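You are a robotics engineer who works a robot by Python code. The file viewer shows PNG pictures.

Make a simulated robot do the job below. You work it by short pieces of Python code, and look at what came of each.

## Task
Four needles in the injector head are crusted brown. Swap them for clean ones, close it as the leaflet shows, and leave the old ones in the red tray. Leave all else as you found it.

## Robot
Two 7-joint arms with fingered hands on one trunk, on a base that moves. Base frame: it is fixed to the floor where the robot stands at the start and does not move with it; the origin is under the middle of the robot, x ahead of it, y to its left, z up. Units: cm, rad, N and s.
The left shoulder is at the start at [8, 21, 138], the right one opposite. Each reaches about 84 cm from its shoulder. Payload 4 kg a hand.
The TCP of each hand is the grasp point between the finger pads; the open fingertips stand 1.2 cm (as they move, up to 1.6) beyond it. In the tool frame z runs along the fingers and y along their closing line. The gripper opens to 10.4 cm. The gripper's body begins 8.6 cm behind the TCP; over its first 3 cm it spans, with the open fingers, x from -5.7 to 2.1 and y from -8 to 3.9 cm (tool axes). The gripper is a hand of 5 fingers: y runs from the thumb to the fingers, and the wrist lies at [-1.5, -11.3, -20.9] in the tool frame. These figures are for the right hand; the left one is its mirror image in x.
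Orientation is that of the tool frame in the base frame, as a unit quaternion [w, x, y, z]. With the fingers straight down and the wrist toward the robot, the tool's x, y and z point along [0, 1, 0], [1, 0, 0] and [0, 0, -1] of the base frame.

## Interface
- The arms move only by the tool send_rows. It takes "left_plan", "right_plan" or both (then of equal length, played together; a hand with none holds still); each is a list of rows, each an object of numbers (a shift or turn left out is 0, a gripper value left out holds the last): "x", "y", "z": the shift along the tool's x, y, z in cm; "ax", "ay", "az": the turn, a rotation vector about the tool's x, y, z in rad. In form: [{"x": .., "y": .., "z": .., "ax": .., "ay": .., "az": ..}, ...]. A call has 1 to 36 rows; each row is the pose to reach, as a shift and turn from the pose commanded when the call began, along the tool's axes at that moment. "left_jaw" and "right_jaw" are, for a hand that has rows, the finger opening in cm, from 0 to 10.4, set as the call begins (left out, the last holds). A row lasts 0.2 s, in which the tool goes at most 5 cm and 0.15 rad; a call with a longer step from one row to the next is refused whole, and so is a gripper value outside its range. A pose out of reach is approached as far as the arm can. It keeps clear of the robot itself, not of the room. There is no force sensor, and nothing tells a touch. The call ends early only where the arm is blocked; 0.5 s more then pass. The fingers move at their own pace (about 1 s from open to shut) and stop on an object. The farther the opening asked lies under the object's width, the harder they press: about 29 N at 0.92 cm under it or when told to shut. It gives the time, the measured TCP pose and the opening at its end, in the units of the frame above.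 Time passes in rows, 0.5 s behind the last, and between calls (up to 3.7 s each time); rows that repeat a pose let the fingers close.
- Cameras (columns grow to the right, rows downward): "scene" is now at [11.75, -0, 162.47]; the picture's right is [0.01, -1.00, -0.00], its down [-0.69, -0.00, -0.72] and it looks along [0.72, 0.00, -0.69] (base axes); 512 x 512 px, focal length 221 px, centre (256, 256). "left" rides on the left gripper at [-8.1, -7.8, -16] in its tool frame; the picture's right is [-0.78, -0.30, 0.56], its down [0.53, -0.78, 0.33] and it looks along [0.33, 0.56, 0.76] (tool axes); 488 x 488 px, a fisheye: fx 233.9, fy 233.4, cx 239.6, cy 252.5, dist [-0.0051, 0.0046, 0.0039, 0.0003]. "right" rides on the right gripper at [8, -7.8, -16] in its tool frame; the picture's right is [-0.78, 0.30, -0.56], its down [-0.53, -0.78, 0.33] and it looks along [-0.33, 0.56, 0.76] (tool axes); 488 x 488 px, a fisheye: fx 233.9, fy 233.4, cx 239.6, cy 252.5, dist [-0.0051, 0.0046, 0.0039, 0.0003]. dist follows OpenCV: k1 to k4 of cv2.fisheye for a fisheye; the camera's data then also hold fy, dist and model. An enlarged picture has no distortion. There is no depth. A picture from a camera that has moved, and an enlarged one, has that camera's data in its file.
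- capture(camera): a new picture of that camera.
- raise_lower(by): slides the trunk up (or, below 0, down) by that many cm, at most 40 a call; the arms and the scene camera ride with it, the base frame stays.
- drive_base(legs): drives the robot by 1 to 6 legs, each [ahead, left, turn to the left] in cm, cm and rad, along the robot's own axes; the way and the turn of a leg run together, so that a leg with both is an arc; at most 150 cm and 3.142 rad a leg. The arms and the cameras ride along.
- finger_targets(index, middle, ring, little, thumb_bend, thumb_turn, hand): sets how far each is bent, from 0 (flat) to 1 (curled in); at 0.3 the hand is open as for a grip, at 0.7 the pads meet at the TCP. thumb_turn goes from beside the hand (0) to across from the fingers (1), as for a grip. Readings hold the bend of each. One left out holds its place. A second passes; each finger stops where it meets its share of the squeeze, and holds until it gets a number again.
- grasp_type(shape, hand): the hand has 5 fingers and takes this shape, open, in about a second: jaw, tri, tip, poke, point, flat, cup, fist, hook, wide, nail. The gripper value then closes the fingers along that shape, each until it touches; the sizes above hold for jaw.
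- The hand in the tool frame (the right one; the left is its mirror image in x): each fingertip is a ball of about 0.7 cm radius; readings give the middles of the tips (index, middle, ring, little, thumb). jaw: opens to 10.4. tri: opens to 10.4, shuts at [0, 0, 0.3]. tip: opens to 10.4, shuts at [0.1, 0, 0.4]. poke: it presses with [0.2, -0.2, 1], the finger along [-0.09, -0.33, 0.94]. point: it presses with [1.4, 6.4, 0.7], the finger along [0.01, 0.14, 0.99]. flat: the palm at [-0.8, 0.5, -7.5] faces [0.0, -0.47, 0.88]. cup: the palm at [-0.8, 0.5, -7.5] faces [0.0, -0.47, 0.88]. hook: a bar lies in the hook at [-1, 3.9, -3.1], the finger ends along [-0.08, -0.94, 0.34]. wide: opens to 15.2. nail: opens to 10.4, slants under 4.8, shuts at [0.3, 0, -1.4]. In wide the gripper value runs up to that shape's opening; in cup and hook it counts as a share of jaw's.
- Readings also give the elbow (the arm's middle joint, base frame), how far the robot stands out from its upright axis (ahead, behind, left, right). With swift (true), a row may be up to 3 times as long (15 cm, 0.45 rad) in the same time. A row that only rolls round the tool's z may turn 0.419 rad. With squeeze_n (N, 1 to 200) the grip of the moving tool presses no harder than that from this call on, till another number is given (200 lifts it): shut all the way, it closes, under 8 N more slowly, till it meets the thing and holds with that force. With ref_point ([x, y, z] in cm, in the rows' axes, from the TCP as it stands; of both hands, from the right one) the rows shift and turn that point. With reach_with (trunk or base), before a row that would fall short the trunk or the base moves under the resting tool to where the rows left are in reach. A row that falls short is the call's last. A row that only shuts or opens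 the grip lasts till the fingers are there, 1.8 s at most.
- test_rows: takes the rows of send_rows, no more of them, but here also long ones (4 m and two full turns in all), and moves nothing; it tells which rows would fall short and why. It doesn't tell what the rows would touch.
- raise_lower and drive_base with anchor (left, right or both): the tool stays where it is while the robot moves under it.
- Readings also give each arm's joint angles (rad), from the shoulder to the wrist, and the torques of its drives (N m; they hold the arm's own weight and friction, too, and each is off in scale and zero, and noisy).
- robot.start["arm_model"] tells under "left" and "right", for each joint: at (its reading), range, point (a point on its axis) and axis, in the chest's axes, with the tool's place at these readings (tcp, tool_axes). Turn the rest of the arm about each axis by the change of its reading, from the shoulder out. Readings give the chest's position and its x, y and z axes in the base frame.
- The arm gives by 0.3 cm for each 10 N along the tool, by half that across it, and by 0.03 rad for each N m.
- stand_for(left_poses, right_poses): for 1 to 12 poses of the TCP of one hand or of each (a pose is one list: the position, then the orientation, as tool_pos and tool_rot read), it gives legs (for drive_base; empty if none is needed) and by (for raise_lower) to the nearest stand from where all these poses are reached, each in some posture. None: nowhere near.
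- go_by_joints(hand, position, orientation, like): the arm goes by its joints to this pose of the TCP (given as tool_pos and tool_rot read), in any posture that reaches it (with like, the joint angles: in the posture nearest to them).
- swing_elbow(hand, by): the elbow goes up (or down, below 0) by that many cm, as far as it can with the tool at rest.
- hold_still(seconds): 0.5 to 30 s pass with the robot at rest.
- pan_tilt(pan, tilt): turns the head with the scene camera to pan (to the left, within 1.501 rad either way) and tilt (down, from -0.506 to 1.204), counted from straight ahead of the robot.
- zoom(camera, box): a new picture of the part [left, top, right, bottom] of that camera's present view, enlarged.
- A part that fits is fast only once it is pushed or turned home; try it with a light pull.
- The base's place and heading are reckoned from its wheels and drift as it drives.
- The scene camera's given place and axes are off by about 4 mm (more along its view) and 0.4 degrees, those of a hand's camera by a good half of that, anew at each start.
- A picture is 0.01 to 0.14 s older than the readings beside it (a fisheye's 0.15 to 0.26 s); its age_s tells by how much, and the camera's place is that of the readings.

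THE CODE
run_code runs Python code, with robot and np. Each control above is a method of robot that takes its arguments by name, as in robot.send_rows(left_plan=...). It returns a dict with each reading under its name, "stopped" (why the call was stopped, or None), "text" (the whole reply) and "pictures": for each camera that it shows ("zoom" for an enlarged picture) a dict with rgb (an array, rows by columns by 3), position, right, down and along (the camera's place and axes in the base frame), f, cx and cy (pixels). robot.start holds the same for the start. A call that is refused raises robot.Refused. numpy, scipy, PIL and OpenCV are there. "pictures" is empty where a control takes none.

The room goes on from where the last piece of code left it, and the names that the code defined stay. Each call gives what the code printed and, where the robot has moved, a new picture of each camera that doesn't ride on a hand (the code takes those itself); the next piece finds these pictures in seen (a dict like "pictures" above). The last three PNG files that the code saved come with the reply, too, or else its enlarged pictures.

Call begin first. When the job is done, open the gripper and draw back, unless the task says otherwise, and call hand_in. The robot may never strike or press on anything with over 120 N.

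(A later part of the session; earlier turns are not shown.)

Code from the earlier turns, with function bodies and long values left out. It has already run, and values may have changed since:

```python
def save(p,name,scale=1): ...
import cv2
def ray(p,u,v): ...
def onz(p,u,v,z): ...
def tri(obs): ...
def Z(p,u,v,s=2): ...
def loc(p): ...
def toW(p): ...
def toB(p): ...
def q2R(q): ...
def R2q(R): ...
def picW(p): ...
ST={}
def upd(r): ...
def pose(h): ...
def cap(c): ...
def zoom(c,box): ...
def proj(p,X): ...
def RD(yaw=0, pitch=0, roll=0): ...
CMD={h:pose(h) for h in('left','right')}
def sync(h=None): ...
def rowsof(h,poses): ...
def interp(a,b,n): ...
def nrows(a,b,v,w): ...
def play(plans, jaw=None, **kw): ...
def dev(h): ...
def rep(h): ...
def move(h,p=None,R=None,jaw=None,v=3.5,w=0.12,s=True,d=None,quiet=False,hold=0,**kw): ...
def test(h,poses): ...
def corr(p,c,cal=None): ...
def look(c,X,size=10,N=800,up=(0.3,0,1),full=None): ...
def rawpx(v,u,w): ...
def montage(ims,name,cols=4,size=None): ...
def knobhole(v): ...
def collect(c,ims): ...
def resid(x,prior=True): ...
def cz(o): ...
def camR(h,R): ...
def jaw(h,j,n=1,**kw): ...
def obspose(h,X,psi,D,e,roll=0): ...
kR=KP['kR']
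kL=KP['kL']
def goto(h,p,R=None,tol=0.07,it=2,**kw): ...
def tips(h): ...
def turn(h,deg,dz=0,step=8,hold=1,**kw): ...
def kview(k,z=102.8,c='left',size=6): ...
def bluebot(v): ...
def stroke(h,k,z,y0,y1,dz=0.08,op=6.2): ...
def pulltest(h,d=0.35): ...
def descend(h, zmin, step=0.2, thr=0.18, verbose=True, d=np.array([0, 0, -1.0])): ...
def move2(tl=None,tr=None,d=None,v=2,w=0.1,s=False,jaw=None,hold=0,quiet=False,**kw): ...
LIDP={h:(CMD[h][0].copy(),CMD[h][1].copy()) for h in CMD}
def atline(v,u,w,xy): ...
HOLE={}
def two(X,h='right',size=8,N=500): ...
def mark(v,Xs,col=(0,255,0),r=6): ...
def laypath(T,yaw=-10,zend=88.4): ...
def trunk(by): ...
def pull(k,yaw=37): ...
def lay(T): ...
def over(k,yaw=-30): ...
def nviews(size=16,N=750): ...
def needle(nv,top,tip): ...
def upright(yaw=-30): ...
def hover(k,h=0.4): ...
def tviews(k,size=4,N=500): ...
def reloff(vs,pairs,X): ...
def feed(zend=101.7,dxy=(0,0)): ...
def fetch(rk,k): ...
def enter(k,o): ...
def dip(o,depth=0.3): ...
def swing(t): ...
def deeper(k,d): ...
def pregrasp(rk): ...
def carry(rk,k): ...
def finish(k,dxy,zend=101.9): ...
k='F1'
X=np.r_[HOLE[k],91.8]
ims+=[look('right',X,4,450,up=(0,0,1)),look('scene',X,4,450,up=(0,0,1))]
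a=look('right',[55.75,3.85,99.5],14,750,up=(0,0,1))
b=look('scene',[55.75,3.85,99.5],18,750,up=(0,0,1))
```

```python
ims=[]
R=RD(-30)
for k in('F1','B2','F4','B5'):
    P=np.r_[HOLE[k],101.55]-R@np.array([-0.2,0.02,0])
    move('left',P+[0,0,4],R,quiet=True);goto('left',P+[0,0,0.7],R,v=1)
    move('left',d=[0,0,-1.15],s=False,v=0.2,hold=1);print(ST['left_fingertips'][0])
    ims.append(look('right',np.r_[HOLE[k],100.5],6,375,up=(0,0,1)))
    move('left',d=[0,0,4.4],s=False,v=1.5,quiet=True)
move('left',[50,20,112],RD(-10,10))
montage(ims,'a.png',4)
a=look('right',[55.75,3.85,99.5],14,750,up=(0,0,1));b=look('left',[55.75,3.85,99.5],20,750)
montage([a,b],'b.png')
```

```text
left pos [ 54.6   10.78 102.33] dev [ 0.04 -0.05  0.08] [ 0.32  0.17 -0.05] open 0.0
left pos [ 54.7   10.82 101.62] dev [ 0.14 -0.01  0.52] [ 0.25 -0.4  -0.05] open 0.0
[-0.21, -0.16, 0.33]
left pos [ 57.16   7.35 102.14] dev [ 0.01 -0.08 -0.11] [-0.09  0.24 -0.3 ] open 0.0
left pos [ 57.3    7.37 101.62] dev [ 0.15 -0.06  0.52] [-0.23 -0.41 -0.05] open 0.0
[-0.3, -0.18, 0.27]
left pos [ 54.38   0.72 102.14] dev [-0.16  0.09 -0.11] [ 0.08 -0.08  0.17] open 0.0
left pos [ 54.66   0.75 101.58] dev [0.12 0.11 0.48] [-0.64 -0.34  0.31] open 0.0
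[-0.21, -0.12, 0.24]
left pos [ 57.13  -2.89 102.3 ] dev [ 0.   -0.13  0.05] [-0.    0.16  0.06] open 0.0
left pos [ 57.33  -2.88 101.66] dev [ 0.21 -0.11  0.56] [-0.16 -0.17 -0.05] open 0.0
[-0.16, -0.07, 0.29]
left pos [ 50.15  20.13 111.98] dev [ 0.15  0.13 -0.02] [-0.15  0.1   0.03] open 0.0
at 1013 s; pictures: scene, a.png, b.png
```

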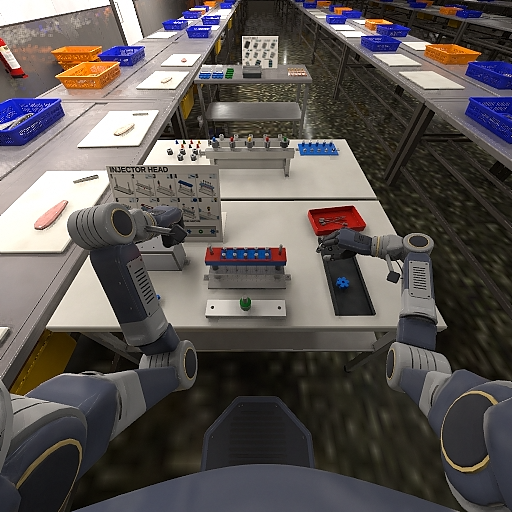

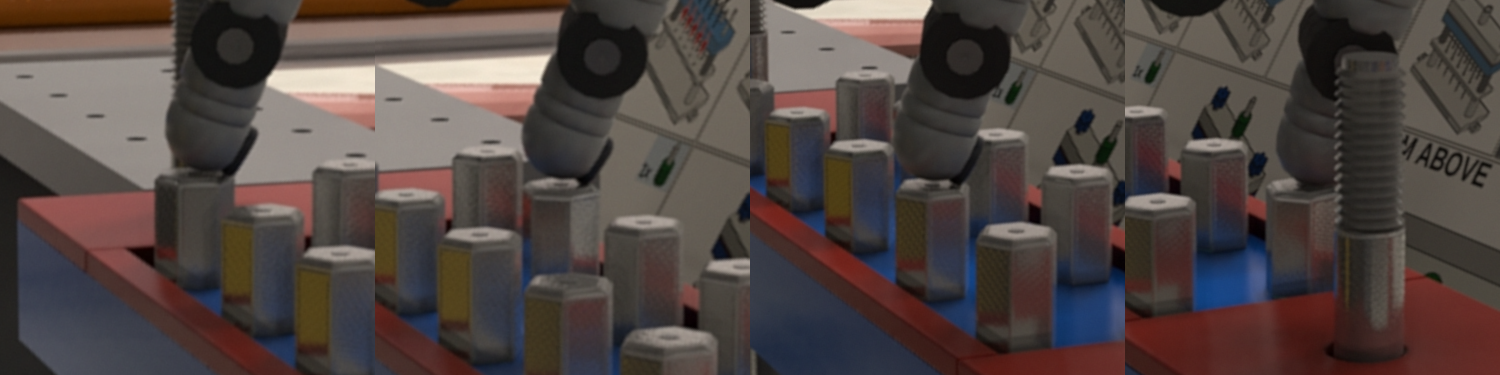

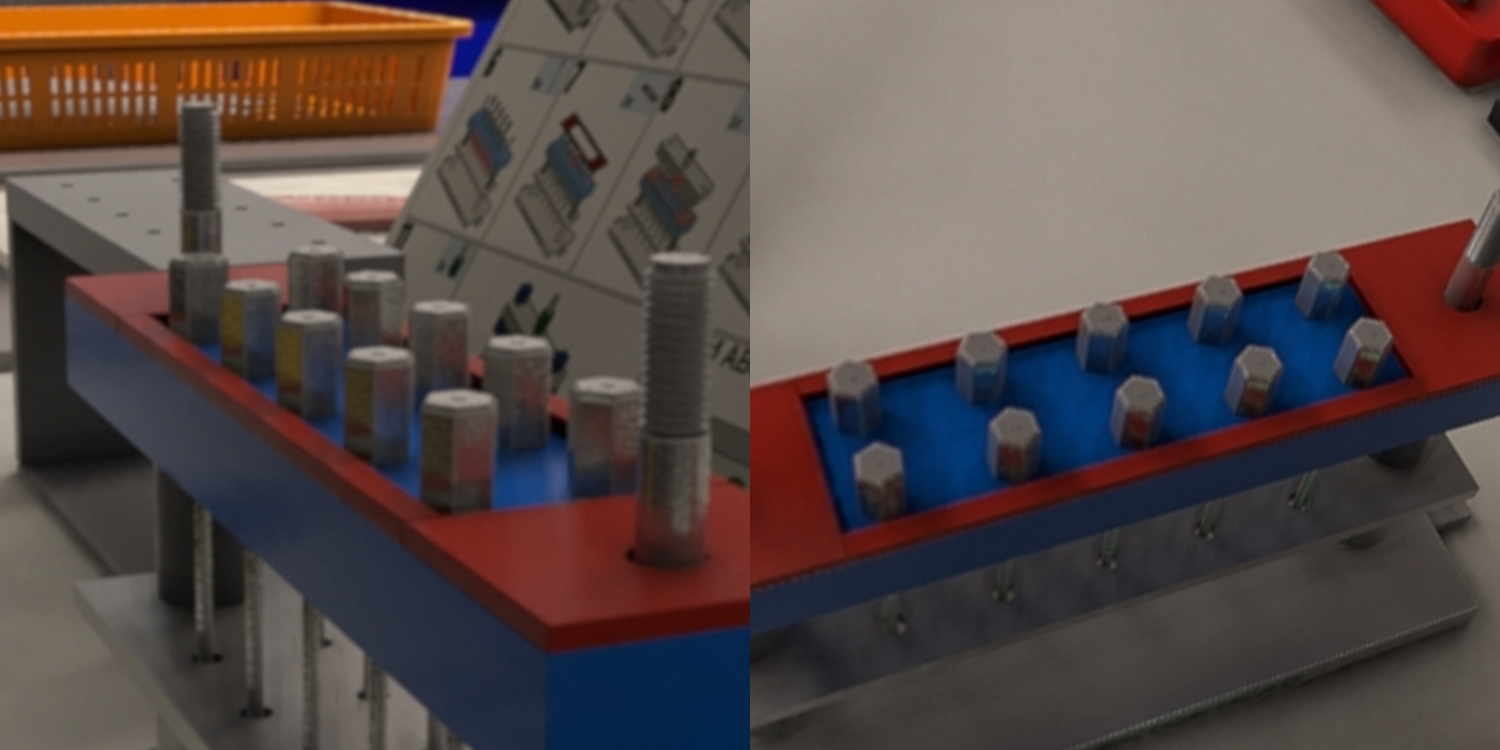

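```python
trunk(6)
move('right',[48,-18,112],RD(10,5,10),w=0.1)
for h in('left','right'):
    upd(robot.grasp_type(shape='tri',hand=h))
sync();move2(jaw=7.8,hold=4,quiet=True)
move2((LIDP['left'][0]+[0,0,20],LIDP['left'][1]),(LIDP['right'][0]+[0,0,20],LIDP['right'][1]),s=True,v=3)
move2(LIDP['left'],LIDP['right'],d=[0,0,5],s=True,v=2.5)
print(toW(ST['left_elbow']),toW(ST['right_elbow']))
ims=[look('left',[42.8,14.9,87.4],8,600),look('right',[42.7,-7.1,87.4],8,600)]
montage(ims,'a.png')
```

```text
trunk [-75.5, 8.5] [ 50.13  20.11 118.03] [ 54.66 -20.45 106.36]
right pos [ 48.09 -18.02 111.91] dev [ 0.09 -0.02 -0.09] [ 0.03 -0.04 -0.34] open 2.11
left pos [ 42.9   14.13 106.79] dev [ 0.12 -0.22  0.03] [-0.33  0.13 -0.28] open 7.84
right pos [ 42.82  -6.72 106.78] dev [ 0.1  -0.07  0.02] [-0.1  -0.22  0.17] open 7.69
left pos [42.88 14.41 91.64] dev [ 0.1   0.06 -0.12] [ 0.39 -0.19  0.22] open 7.84
right pos [42.42 -6.49 91.81] dev [-0.3   0.16  0.05] [ 0.27  0.01 -0.16] open 7.69
[  1.3  22.7 108.7] [  1.58 -19.96 108.56]
at 1026 s; pictures: scene, a.png
```

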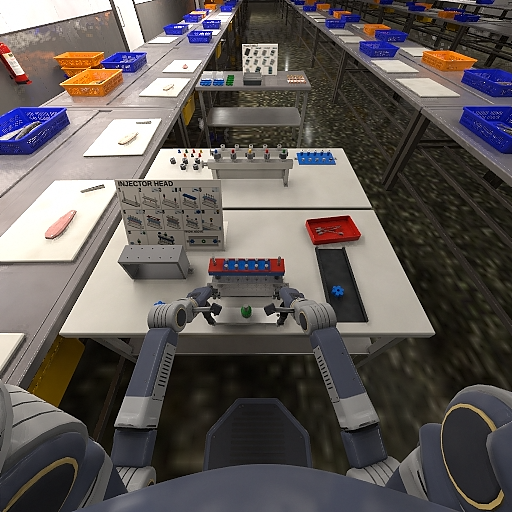

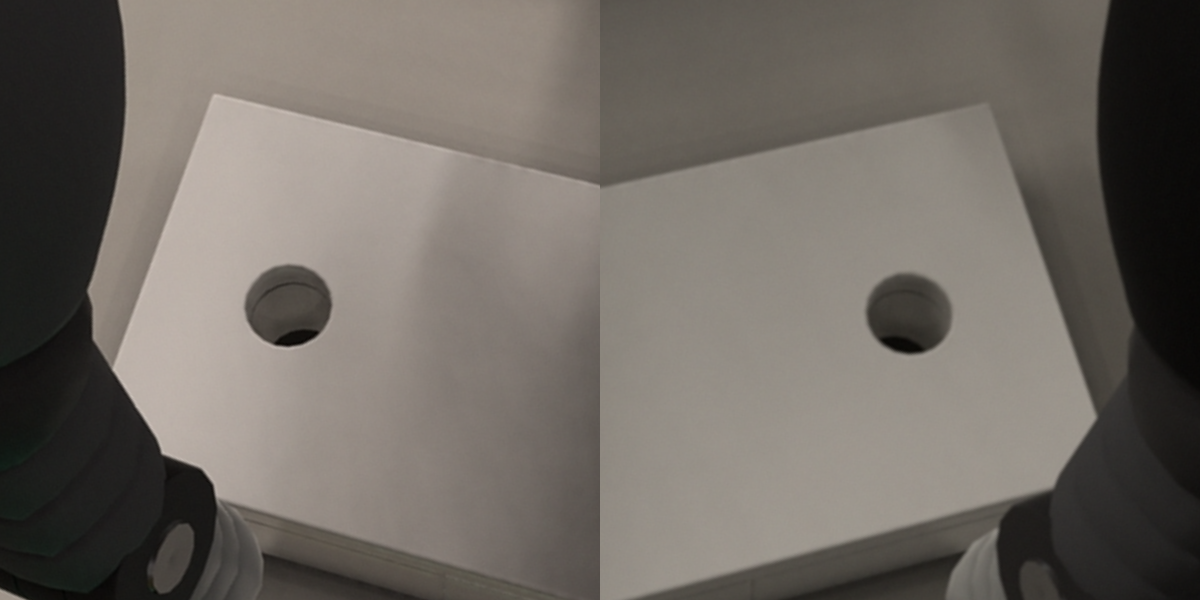

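```python
hL=onz(ims[0],288,305,87.4);hR=onz(ims[1],309,313,87.4);print(hL,hR,np.linalg.norm(hL-hR))
TL=(np.array([hL[0],hL[1]-0.55,86.9]),RD(0,0,-15));TR=(np.array([hR[0],hR[1]+0.55,86.9]),RD(0,0,15))
move2(TL,TR,s=True,v=1.0,hold=1)
move2(jaw=0,hold=7,squeeze_n=25);print(tips('left').ravel(),tips('right').ravel())
def lidviews(size=7,N=600):
    out=[]
    for h,sg in(('left',1),('right',-1)):
        p,R=pose(h);out.append(look(h,p+[0,0.55*sg,0.5],size,N))
    return out
l0=lidviews();LP0={h:pose(h) for h in CMD}
move2(d=[0,0,2],v=0.5)
move2(d=[0,0,18.3],v=1.5,hold=1);print(tips('left').ravel(),tips('right').ravel())
l1=lidviews();montage(l0+l1,'a.png',2)
```

```text
[42.69 15.03 87.4 ] [42.48 -7.17 87.4 ] 22.19314442343891
left pos [42.68 14.56 86.85] dev [-0.    0.08 -0.05] [-0.02  0.01  0.09] open 7.84
right pos [42.66 -6.65 87.05] dev [ 0.18 -0.04  0.15] [ 0.27  0.01 -0.16] open 7.69
left pos [42.68 14.55 86.83] dev [-0.    0.07 -0.07] [-0.02  0.01  0.09] open 4.47
right pos [42.66 -6.65 87.05] dev [ 0.17 -0.03  0.15] [ 0.27  0.01 -0.16] open 4.43
[-0.88  3.07  0.41  0.94  3.11  0.41  0.07 -3.28  0.32] [ 0.88  2.97  0.35 -0.85  3.04  0.38 -0.02 -3.49  0.38]
left pos [42.59 14.67 88.96] dev [-0.1   0.19  0.06] [ 0.04  0.09 -0.07] open 4.52
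right pos [42.64 -6.64 88.85] dev [ 0.16 -0.03 -0.05] [ 0.27  0.01 -0.16] open 4.43
left pos [ 42.54  14.56 107.18] dev [-0.15  0.08 -0.02] [ 0.04  0.09 -0.07] open 4.44
right pos [ 42.61  -6.62 107.2 ] dev [ 0.13  0.   -0.  ] [0.17 0.03 0.1 ] open 4.39
[-0.88  3.14  0.48  0.94  3.11  0.41 -0.11 -3.42  0.35] [ 0.88  2.97  0.35 -0.85  3.04  0.38 -0.02 -3.49  0.38]
at 1035 s; pictures: scene, a.png
```

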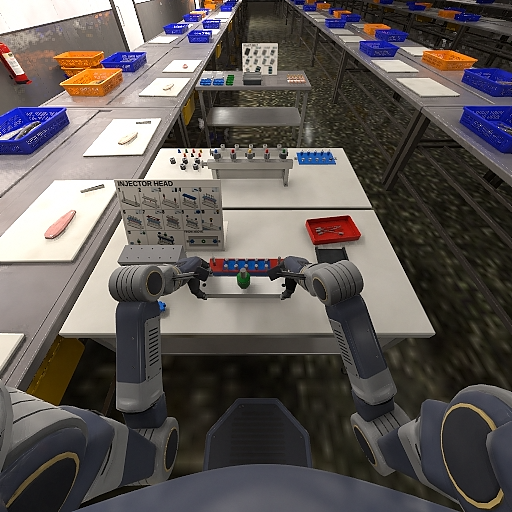

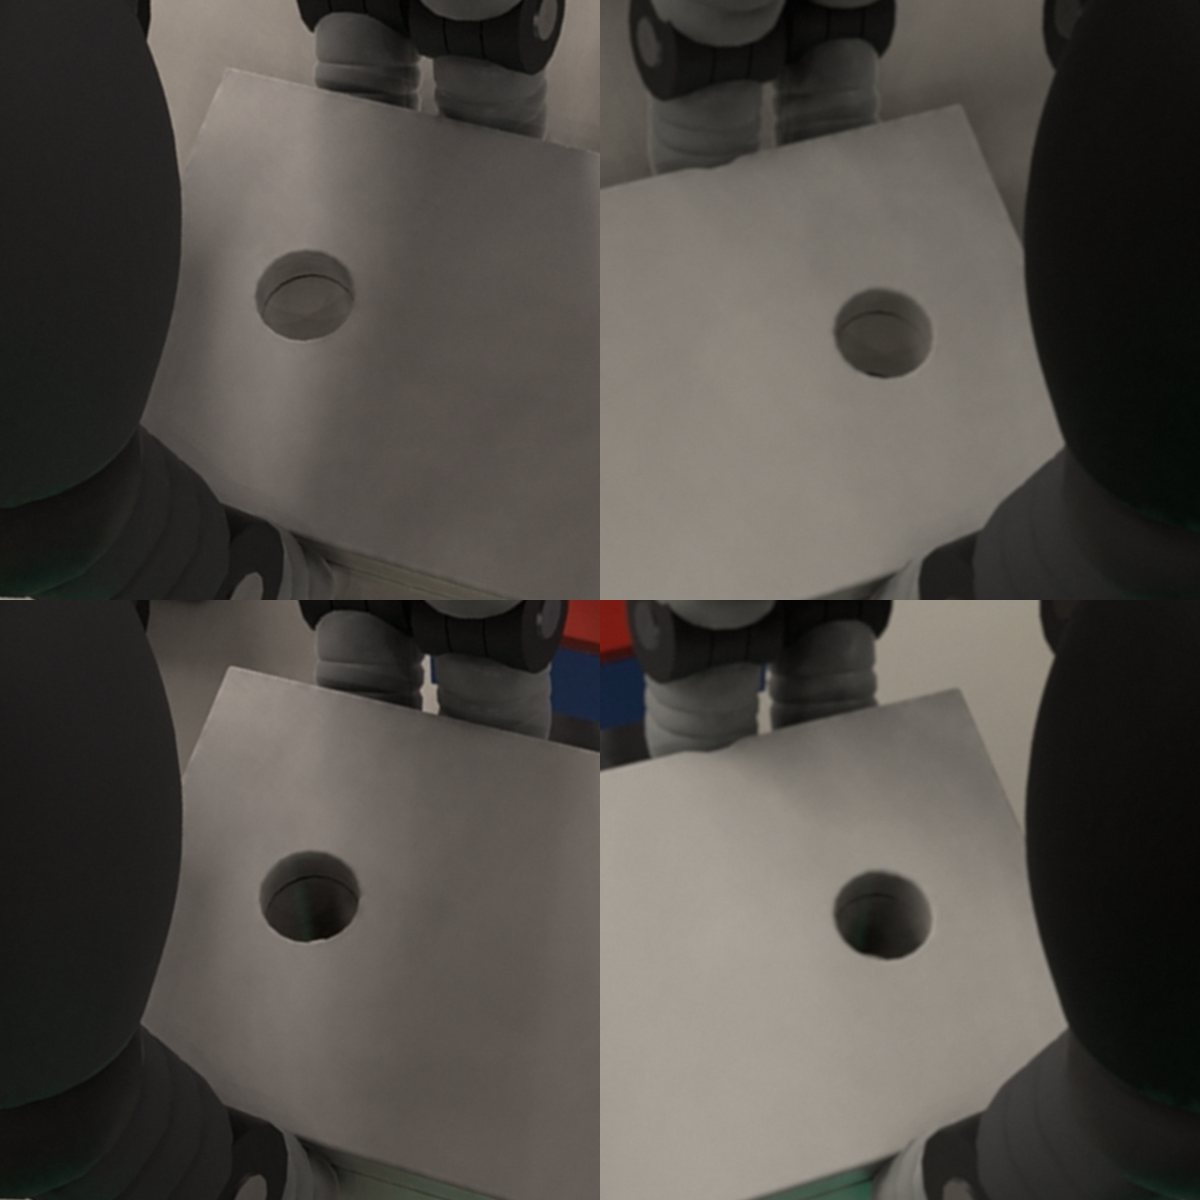

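```python
pl,Rl_=CMD['left'];pr,Rr_=CMD['right']
move2((pl+[13.12,-0.1,0],Rl_),(pr+[13.2,-0.1,0],Rr_),v=1.2,hold=1)
move2(d=[0,0,-1.5],v=0.4,hold=1)
def alignviews():
    zt=np.mean([pose(h)[0][2] for h in CMD])+0.5
    vs=[look('left',[55,14,zt-2],11,750),look('right',[55,-6.3,zt-2],11,750),look('scene',[55,14,zt-2],11,750,up=(0,0,1)),look('scene',[55,-6.3,zt-2],11,750,up=(0,0,1))]
    pts=[[kL[0],kL[1],zt],[kR[0],kR[1],zt]]+[[52.98,16.87,z] for z in(zt,99.1)]+[[52.92,-9.16,z] for z in(zt,99.1)]+[[58.58,16.87,zt],[58.52,-9.16,zt]]
    montage([cv2.convertScaleAbs(mark(v,pts),alpha=1.3) for v in vs],'a.png',2);print(zt);return vs,zt
av,zt=alignviews()
```

```text
left pos [ 55.79  14.58 107.12] dev [-0.01  0.2  -0.08] [ 0.04  0.09 -0.07] open 4.45
right pos [ 55.84  -6.78 107.12] dev [ 0.16 -0.06 -0.08] [0.13 0.2  0.02] open 4.36
left pos [ 55.82  14.73 105.72] dev [0.02 0.35 0.02] [-0.01  0.25 -0.09] open 4.45
right pos [ 55.76  -6.67 105.45] dev [ 0.07  0.05 -0.25] [0.13 0.19 0.12] open 4.37
106.08499999999998
at 1040 s; pictures: scene, a.png
```

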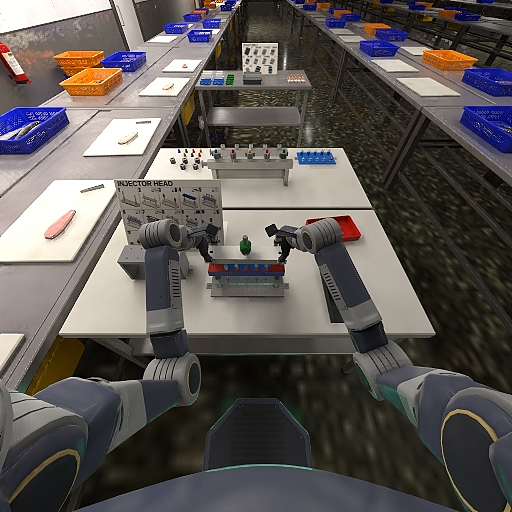

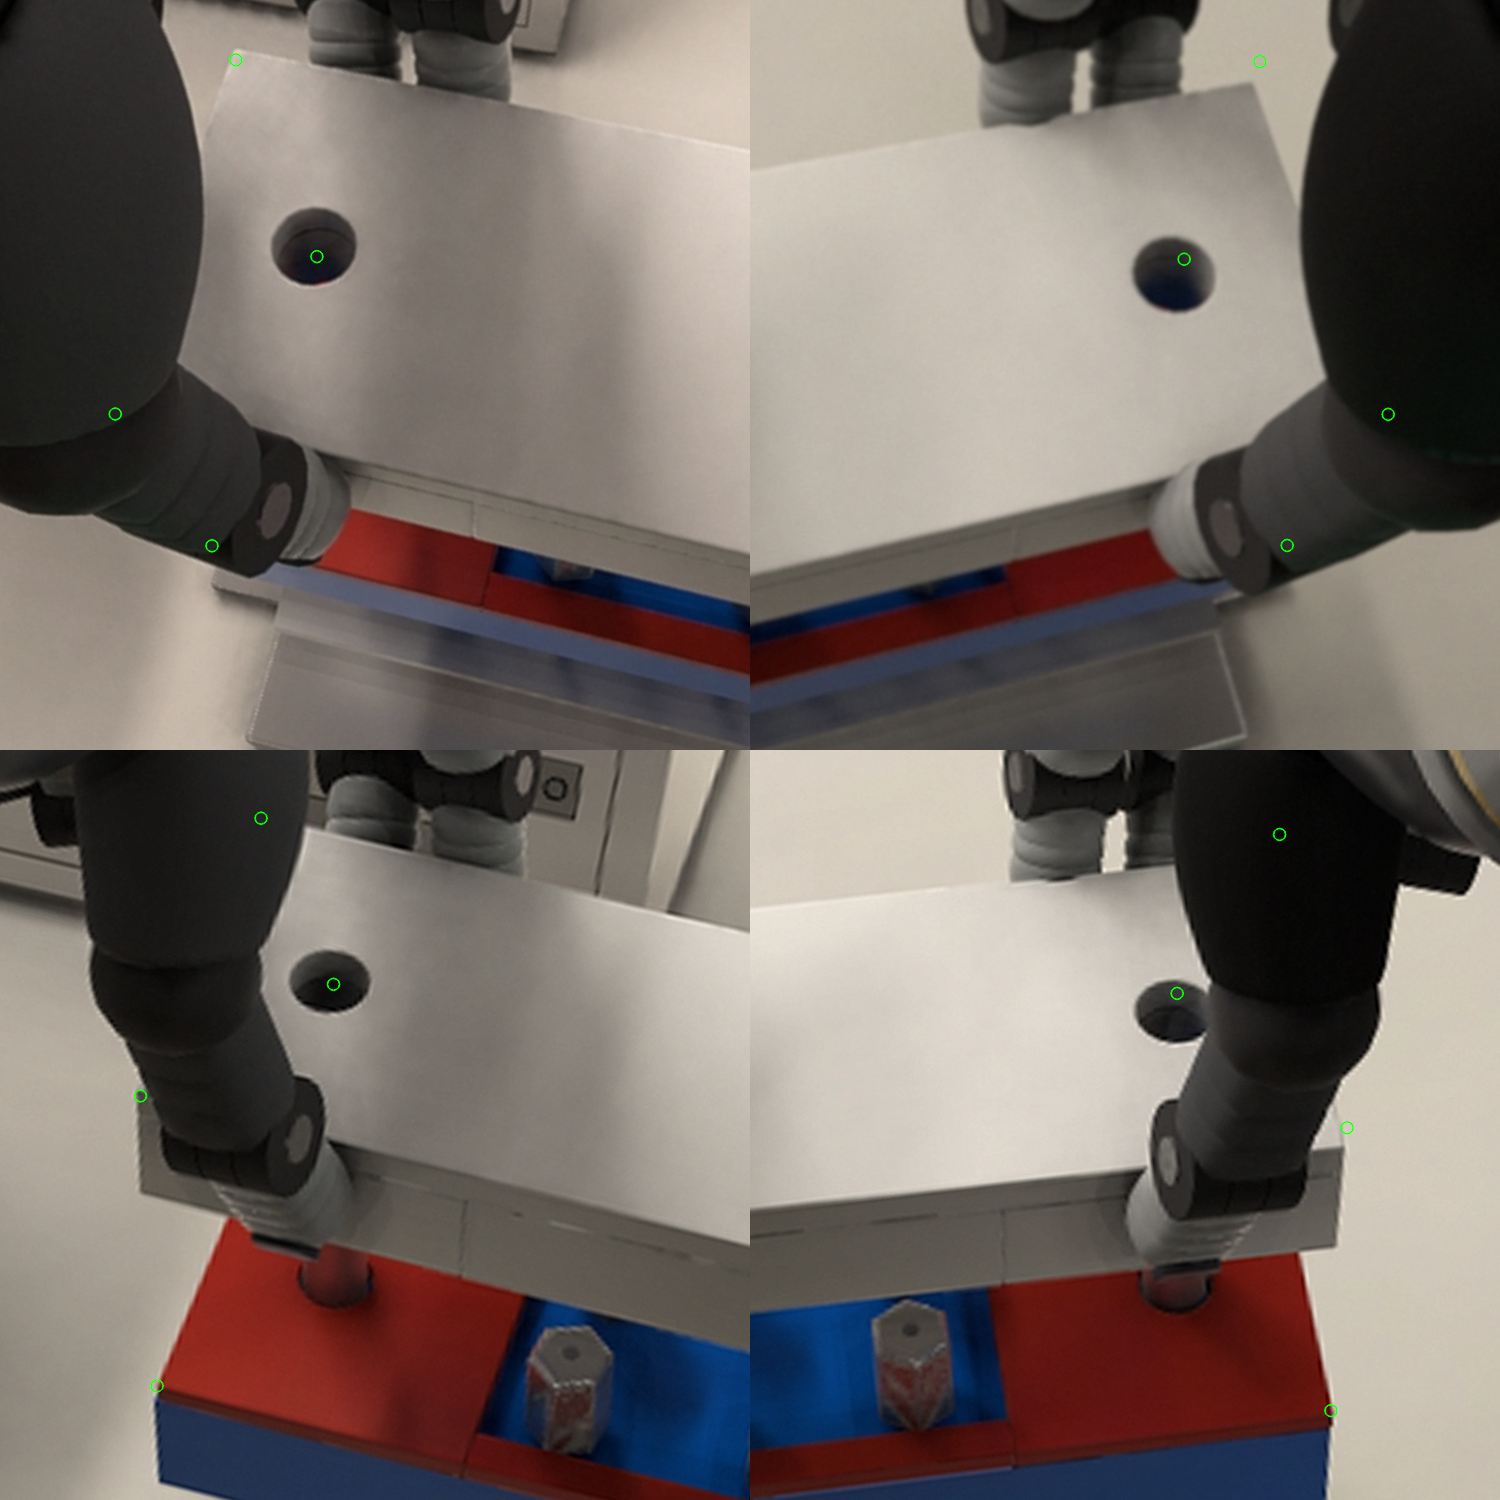

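```python
def holeviews(zt):
    vs=[look(c,[k_[0],k_[1],zt],4,400,up=(0.3,0,1)) for k_ in(kL,kR) for c in('left','right','scene')]
    montage([cv2.convertScaleAbs(v['rgb'],alpha=1.3) for v in vs],'a.png',3);return vs
hv=holeviews(zt)
```

```text
at 1040 s; pictures: a.png
```

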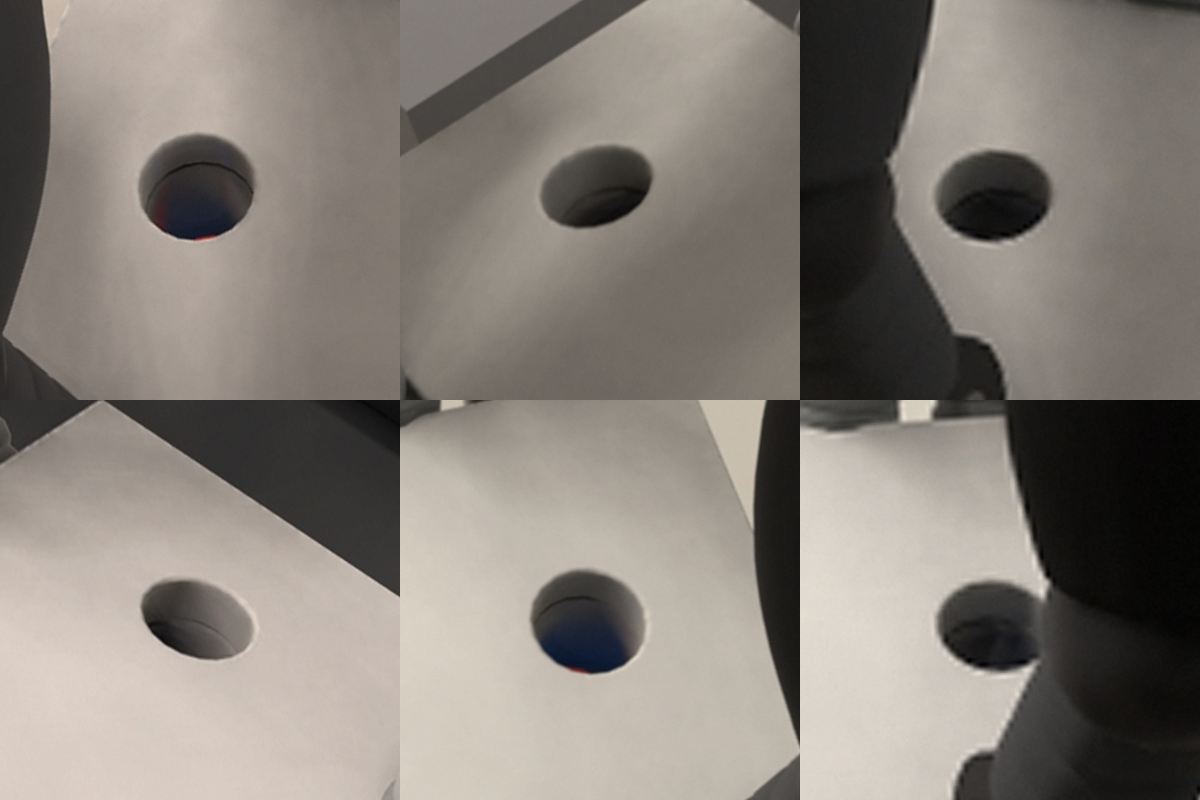

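```python
A,e1=tri([(hv[0],196,186),(hv[1],196,186),(hv[2],194,195)]);B,e2=tri([(hv[3],199,219),(hv[4],189,221),(hv[5],195,226)])
print(A,e1,B,e2,np.linalg.norm(A-B));print(kL,kR)
print('gasket holes',onz(av[2],336,529,99.1),onz(av[3],426,535,99.1))
print('hub F1,F5',onz(av[2],570,603,100.52),HOLE['F1'],onz(av[3],160,580,100.52),HOLE['F5'])
vs=[look('scene',[k_[0],k_[1],99.3],3,450,up=(0,0,1)) for k_ in(kL,kR)]
montage([cv2.convertScaleAbs(mark(v,[[k_[0],k_[1],99.1],[k_[0]-0.5,k_[1],99.1]]),alpha=1.6) for v,k_ in zip(vs,(kL,kR))],'a.png')
```

```text
[ 55.83  14.93 106.17] [0.05, 0.03, 0.05] [ 55.61  -7.09 105.88] [0.05, 0.05, 0.05] 22.02638363974011
[ 55.78  14.87 104.09] [ 55.72  -7.17 104.06]
gasket holes [55.74 14.85 99.1 ] [55.61 -7.2  99.1 ]
hub F1,F5 [ 54.4   10.74 100.52] [54.48 10.65] [ 54.36  -2.93 100.52] [54.44 -2.95]
at 1040 s; pictures: a.png
```

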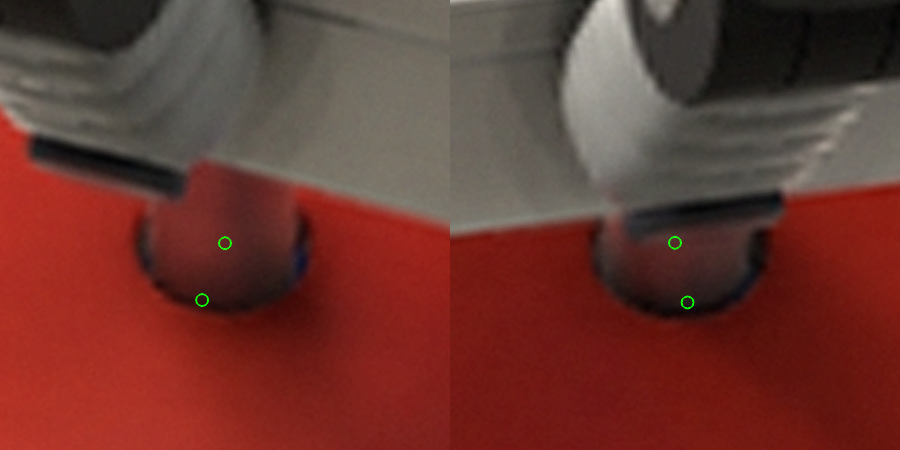

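```python
pl,Rl_=CMD['left'];pr,Rr_=CMD['right']
move2((pl+[-0.06,-0.07,-0.12],Rl_),(pr+[0.07,-0.07,0.15],Rr_),v=0.2,hold=1)
z0={h:pose(h)[0][2] for h in CMD}
move2(d=[0,0,-0.9],v=0.15,hold=1)
print({h:round(z0[h]-pose(h)[0][2],2) for h in CMD})
hv=holeviews(105.1)
```

```text
left pos [ 55.67  14.5  105.5 ] dev [-0.08  0.19 -0.08] [ 0.09 -0.06 -0.05] open 4.45
right pos [ 55.78  -6.78 105.84] dev [ 0.03  0.   -0.01] [0.23 0.1  0.37] open 4.37
left pos [ 55.82  14.34 104.71] dev [0.07 0.04 0.03] [ 0.09 -0.06 -0.05] open 4.42
right pos [ 55.89  -6.8  104.84] dev [ 0.14 -0.01 -0.11] [0.17 0.   0.35] open 4.36
{'left': np.float64(0.79), 'right': np.float64(1.0)}
at 1042 s; pictures: scene, a.png
```

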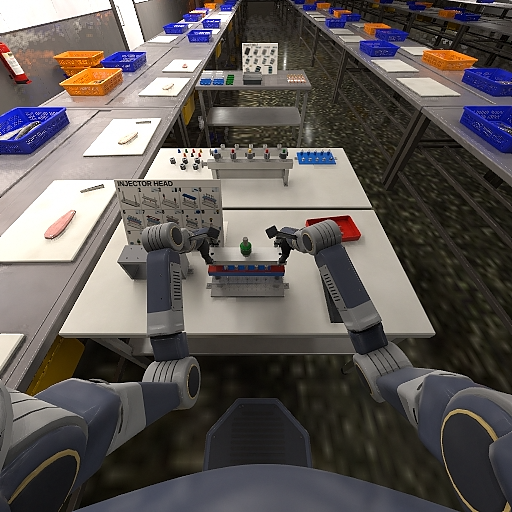

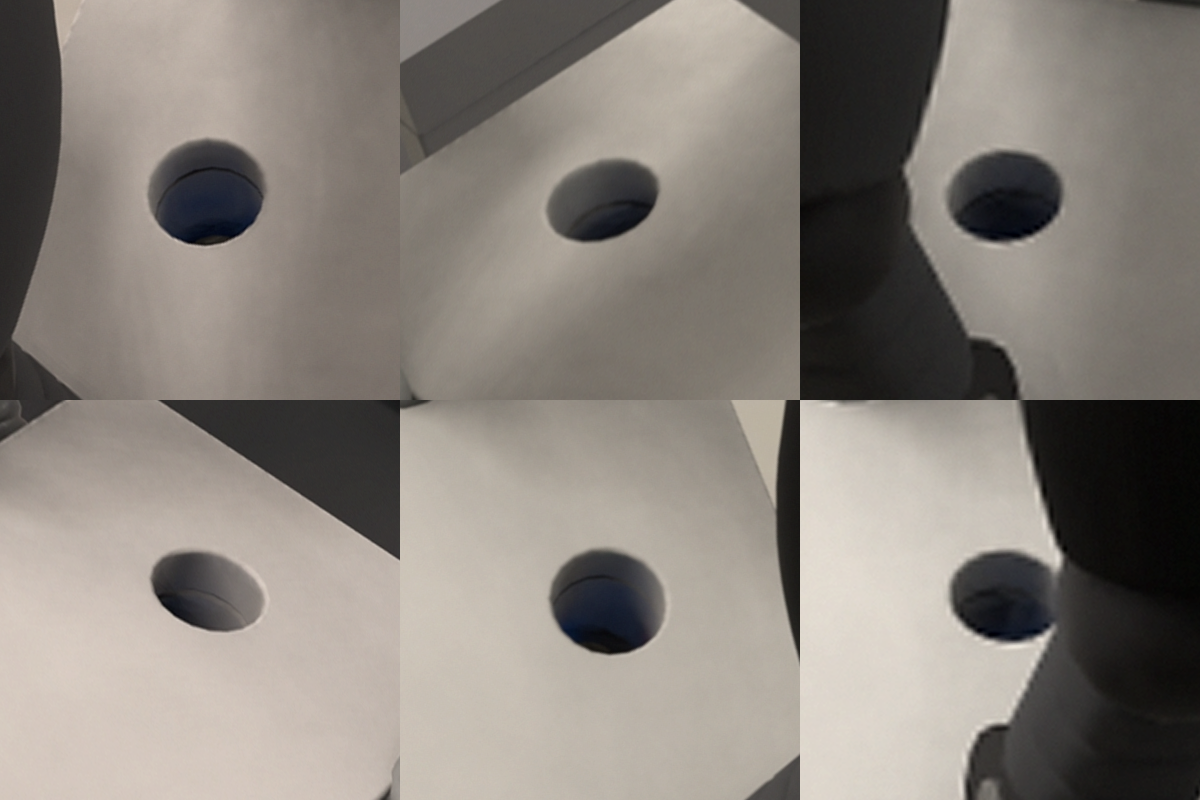

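```python
for st in (0.8,0.8,0.8,0.7,0.4,0.25,0.25,0.2):
    move2(d=[0,0,-st],v=0.25,quiet=True)
    print(round(CMD['left'][0][2],2),pose('left')[0],dev('left')[0],pose('right')[0],dev('right')[0])
    if min(dev('left')[0][2],dev('right')[0][2])>0.22 or max(dev('left')[0][2],dev('right')[0][2])>0.45: break
ims=[look('left',[kL[0]-1,kL[1]-2,101],12,500),look('right',[kR[0]-1,kR[1]+2,101],12,500),look('scene',[55.75,3.85,101],30,500)]
montage(ims,'a.png',3)
```

```text
103.88 [ 55.8   14.45 103.88] [ 0.06  0.15 -0.  ] [ 55.85  -6.74 104.02] [ 0.1   0.05 -0.13]
103.08 [ 55.68  14.46 103.12] [-0.07  0.15  0.04] [ 55.87  -6.79 103.33] [ 0.12 -0.   -0.02]
102.28 [ 55.73  14.54 102.46] [-0.01  0.23  0.18] [ 55.85  -6.79 102.37] [ 0.09 -0.   -0.18]
101.58 [ 55.81  14.47 101.63] [0.07 0.17 0.05] [ 55.92  -6.73 101.72] [ 0.16  0.05 -0.13]
101.18 [ 55.7   14.47 101.17] [-0.05  0.16 -0.01] [ 55.85  -6.81 101.41] [ 0.1  -0.03 -0.04]
100.93 [ 55.84  14.42 101.22] [0.09 0.11 0.29] [ 55.87  -6.66 101.31] [0.12 0.12 0.11]
100.68 [ 55.82  14.41 101.19] [0.07 0.11 0.51] [ 55.88  -6.66 101.26] [0.13 0.13 0.31]
at 1049 s; pictures: scene, a.png
```

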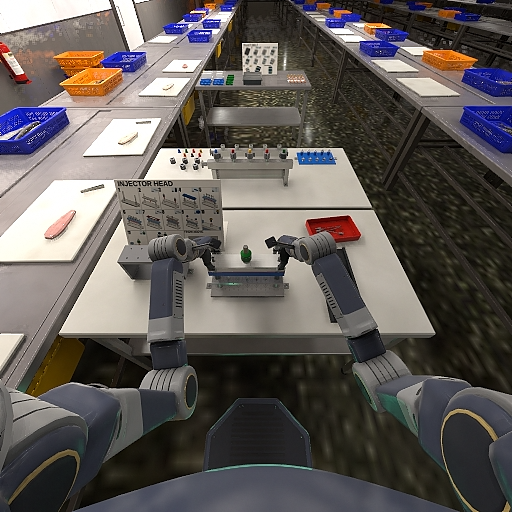

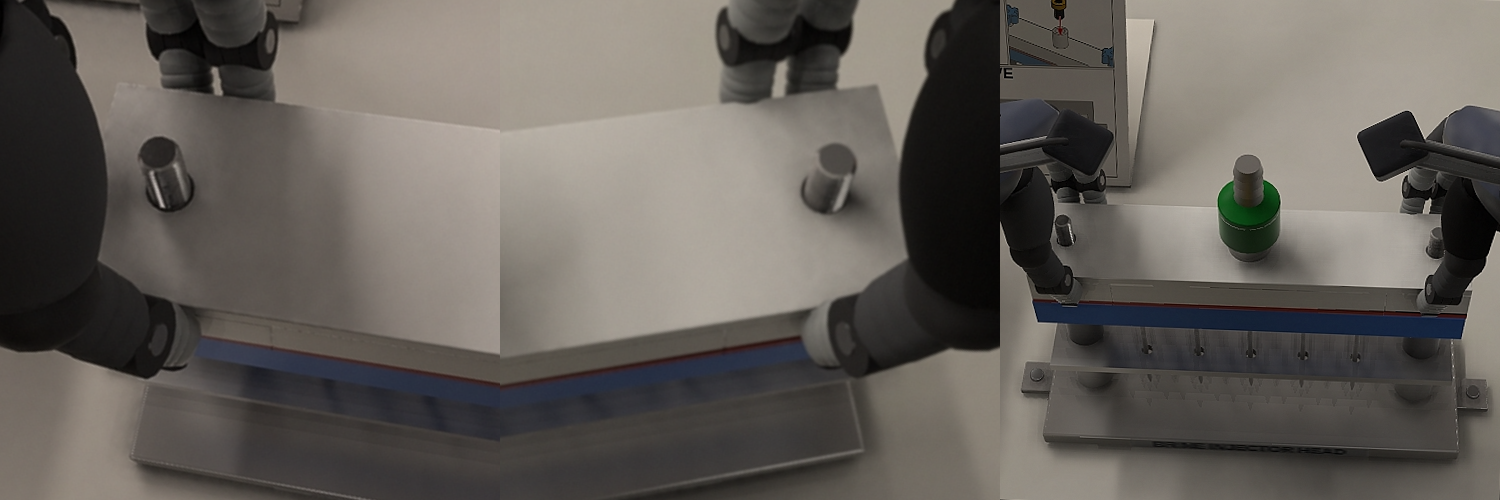

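```python
move2(d=[0,0,0.35],quiet=True)
move2(jaw=8.0,hold=5,quiet=True)
move2(d=[0,0,5],v=1.5,quiet=True);move2(d=[0,0,6],v=2.5)
move('right',[52,-26,108],RD(10),jaw=6.3)
move('right',[52,-30,96],RD(20))
upd(robot.grasp_type(shape='tip',hand='left'));sync();jaw('left',2.0,2)
move('left',[44,16,112],RD(-25,25))
p,R=obspose('left',[55.7,-7.2,104],-40,36,8)
move('left',p,R);print(ST['left_joint angles'],toW(ST['left_elbow']))
def knobinfo(P,cs):
    vs=[look(c,P,6,400) for c in cs];es=[knobhole(v) for v in vs]
    ob=[(v,*e[0]) for v,e in zip(vs,es) if e is not None]
    X,e=tri(ob) if len(ob)>1 else (onz(*ob[0],P[2]),None)
    # lobe phase from the top face outline in the first view
    v=vs[0];im=v['rgb'].astype(float);m=(im[...,2]>1.8*im[...,0]+10)
    th=np.radians(np.arange(0,360,3));val=[]
    for a_ in th:
        u=proj(v,X+1.95*np.array([np.cos(a_),np.sin(a_),0])+[0,0,-0.05]);val.append(im[int(round(u[1])),int(round(u[0])),2]*m[int(round(u[1])),int(round(u[0]))])
    val=np.array(val);ph=np.degrees(np.angle((val*np.exp(6j*th)).sum()))/6
    pts=[X]+[X+1.5*np.array([np.cos(np.radians(ph+60*i)),np.sin(np.radians(ph+60*i)),0]) for i in range(6)]
    montage([mark(v,pts) for v in vs],'a.png');print(X,e,'lobe at',ph);return X,ph
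KR,phR=knobinfo(np.array([52,-30,87.8]),['right','scene','left'])
save(look('left',[55.7,-7.2,101],8,700,up=(0,0,1)),'b.png')
```

```text
left pos [ 55.45  14.59 112.09] dev [-0.3   0.29  0.06] [-0.01  0.02  0.19] open 8.14
right pos [ 55.85  -6.79 112.3 ] dev [ 0.09 -0.   -0.  ] [0.22 0.12 0.21] open 8.18
right pos [ 51.92 -26.22 108.01] dev [-0.08 -0.22  0.01] [ 0.01 -0.26 -0.07] open 6.3
right pos [ 52.03 -29.76  96.14] dev [0.03 0.24 0.14] [-0.18  0.54 -0.14] open 6.34
left pos [ 44.31  15.8  112.02] dev [ 0.31 -0.2   0.02] [-0.01 -0.11  0.21] open 2.17
left pos [ 45.68  11.89 100.86] dev [-0.07  0.16 -0.07] [-0.11 -0.07 -0.29] open 2.17
[-0.19, -0.178, 0.384, 1.737, 1.29, -0.922, -1.356] [  0.38  21.5  108.74]
[ 51.85 -30.11  88.07] [0.08, 0.02, 0.09] lobe at -23.48889625762448
at 1063 s; pictures: scene, a.png, b.png
```

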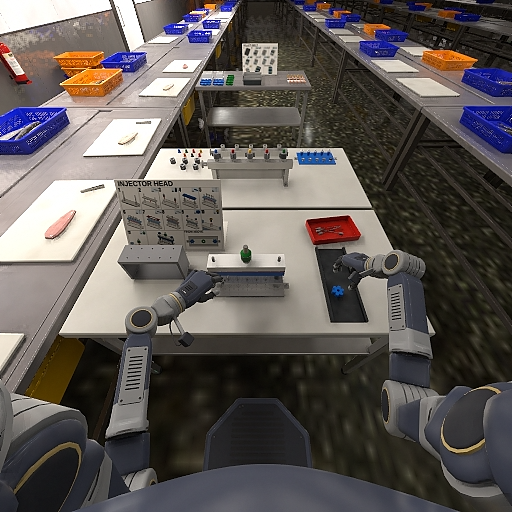

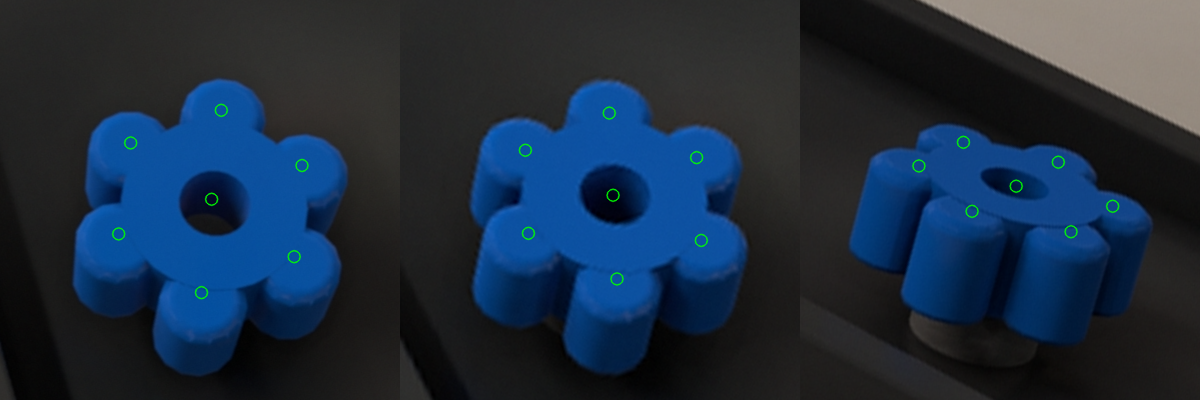

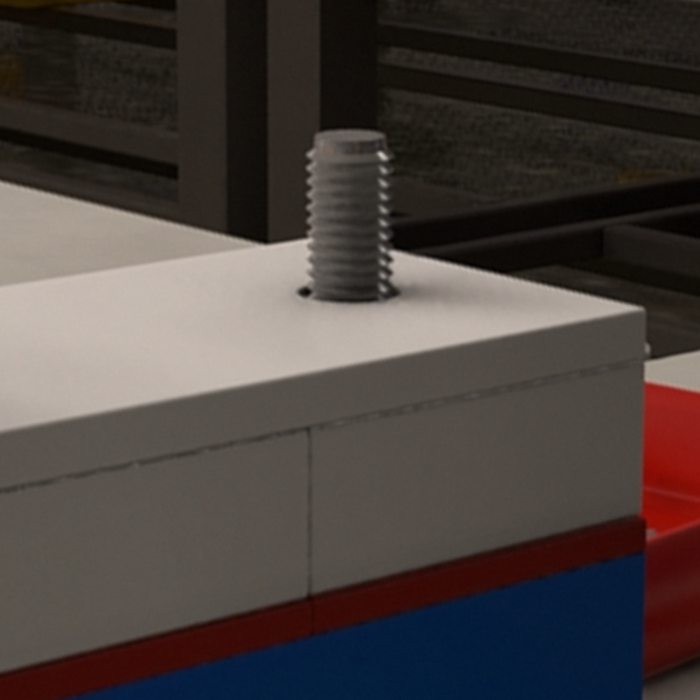

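```python
yw=phR+30
goto('right',[KR[0],KR[1],91],RD(yw),v=2)
goto('right',[KR[0],KR[1],87.55],RD(yw),v=1)
jaw('right',0,8,squeeze_n=14);rep('right');print(tips('right').ravel())
move('right',d=[0,0,4],s=False,v=0.8);print(tips('right').ravel())
move('right',[53,-24,109],RD(30),v=2.5)
move('right',[kR[0],kR[1],109],RD(60),v=2.5,w=0.1)
goto('right',[kR[0],kR[1],106.0],RD(60),v=1);print(tips('right').ravel())
def knobviews(h,k_):
    o='left' if h=='right' else 'right';p,R=pose(h)
    vs=[look(h,p+[0,0,0.3],6,600),look(o,[k_[0],k_[1],p[2]-1.8],6,600,up=(0,0,1)),look('scene',[k_[0],k_[1],p[2]-1.5],6,600,up=(0,0,1))]
    pts=[[k_[0],k_[1],z] for z in(103.3,p[2]+0.5)]
    montage([cv2.convertScaleAbs(mark(v,pts),alpha=1.3) for v in vs],'a.png',3);return vs
kv=knobviews('right',kR)
```

```text
right pos [ 51.77 -30.18  90.95] dev [-0.08 -0.07 -0.05] [0.05 0.1  0.18] open 6.34
right pos [ 51.81 -30.2   87.6 ] dev [-0.04 -0.09  0.05] [-0.3  -0.11 -0.08] open 6.34
right pos [ 51.81 -30.19  87.6 ] dev [-0.05 -0.08  0.05] [-0.41 -0.06  0.18] open 0.0
[ 0.99  0.14  0.42 -1.03  0.22  0.28 -0.02 -0.34  0.18]
right pos [ 51.91 -30.19  91.51] dev [ 0.05 -0.08 -0.04] [-0.3  -0.11  0.02] open 0.0
[ 0.99  0.14  0.42 -1.03  0.22  0.28 -0.02 -0.34  0.18]
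right pos [ 52.92 -24.06 109.18] dev [-0.08 -0.06  0.18] [-0.14 -0.09 -0.22] open 0.0
right pos [ 55.75  -7.07 109.09] dev [0.03 0.11 0.09] [0.1  0.35 0.16] open 0.0
right pos [ 55.62  -7.23 105.93] dev [-0.1  -0.06 -0.07] [0.23 0.01 0.  ] open 0.0
[ 0.99  0.14  0.42 -1.03  0.22  0.28 -0.02 -0.34  0.18]
at 1078 s; pictures: scene, a.png
```

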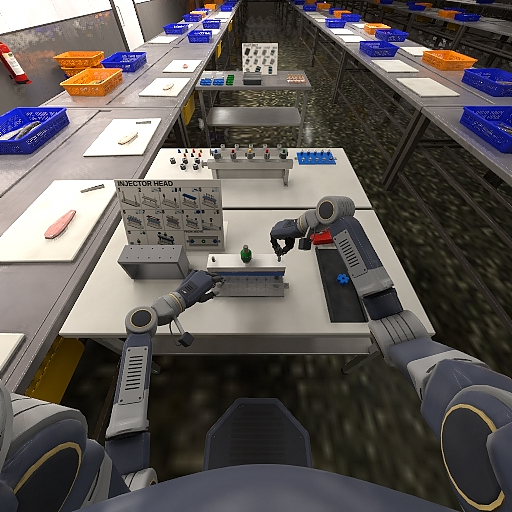

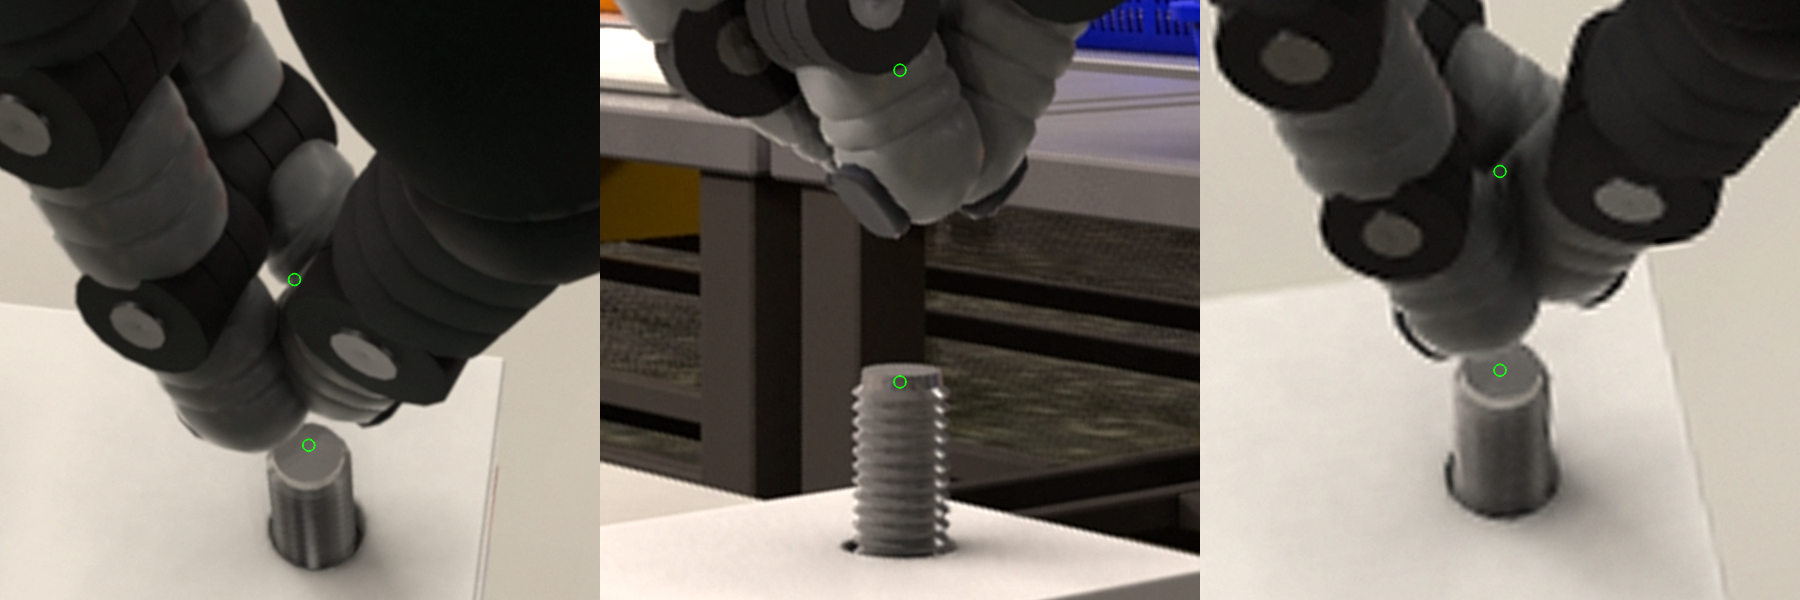

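```python
move('right',d=[0,0,4],jaw=6.3)
move('right',[50,-22,108],RD(20));move('right',[54,-33,98],RD(10))
P=onz(corr(cap('scene'),'scene'),343,278,87);print(P)
vs=[look('right',P,10,600),look('scene',P,10,600,up=(0,0,1)),look('left',P,10,600,up=(0,0,1))]
montage([cv2.convertScaleAbs(v['rgb'],alpha=1.5) for v in vs],'a.png')
```

```text
right pos [ 55.55  -7.25 109.99] dev [-0.07 -0.01  0.06] [-0.11 -0.12 -0.  ] open 5.16
right pos [ 50.13 -22.19 107.97] dev [ 0.13 -0.19 -0.03] [ 0.22 -0.07  0.11] open 6.16
right pos [ 53.85 -32.93  98.1 ] dev [-0.15  0.07  0.1 ] [ 0.11 -0.05 -0.07] open 6.16
[ 57.97 -33.72  87.  ]
at 1082 s; pictures: scene, a.png
```

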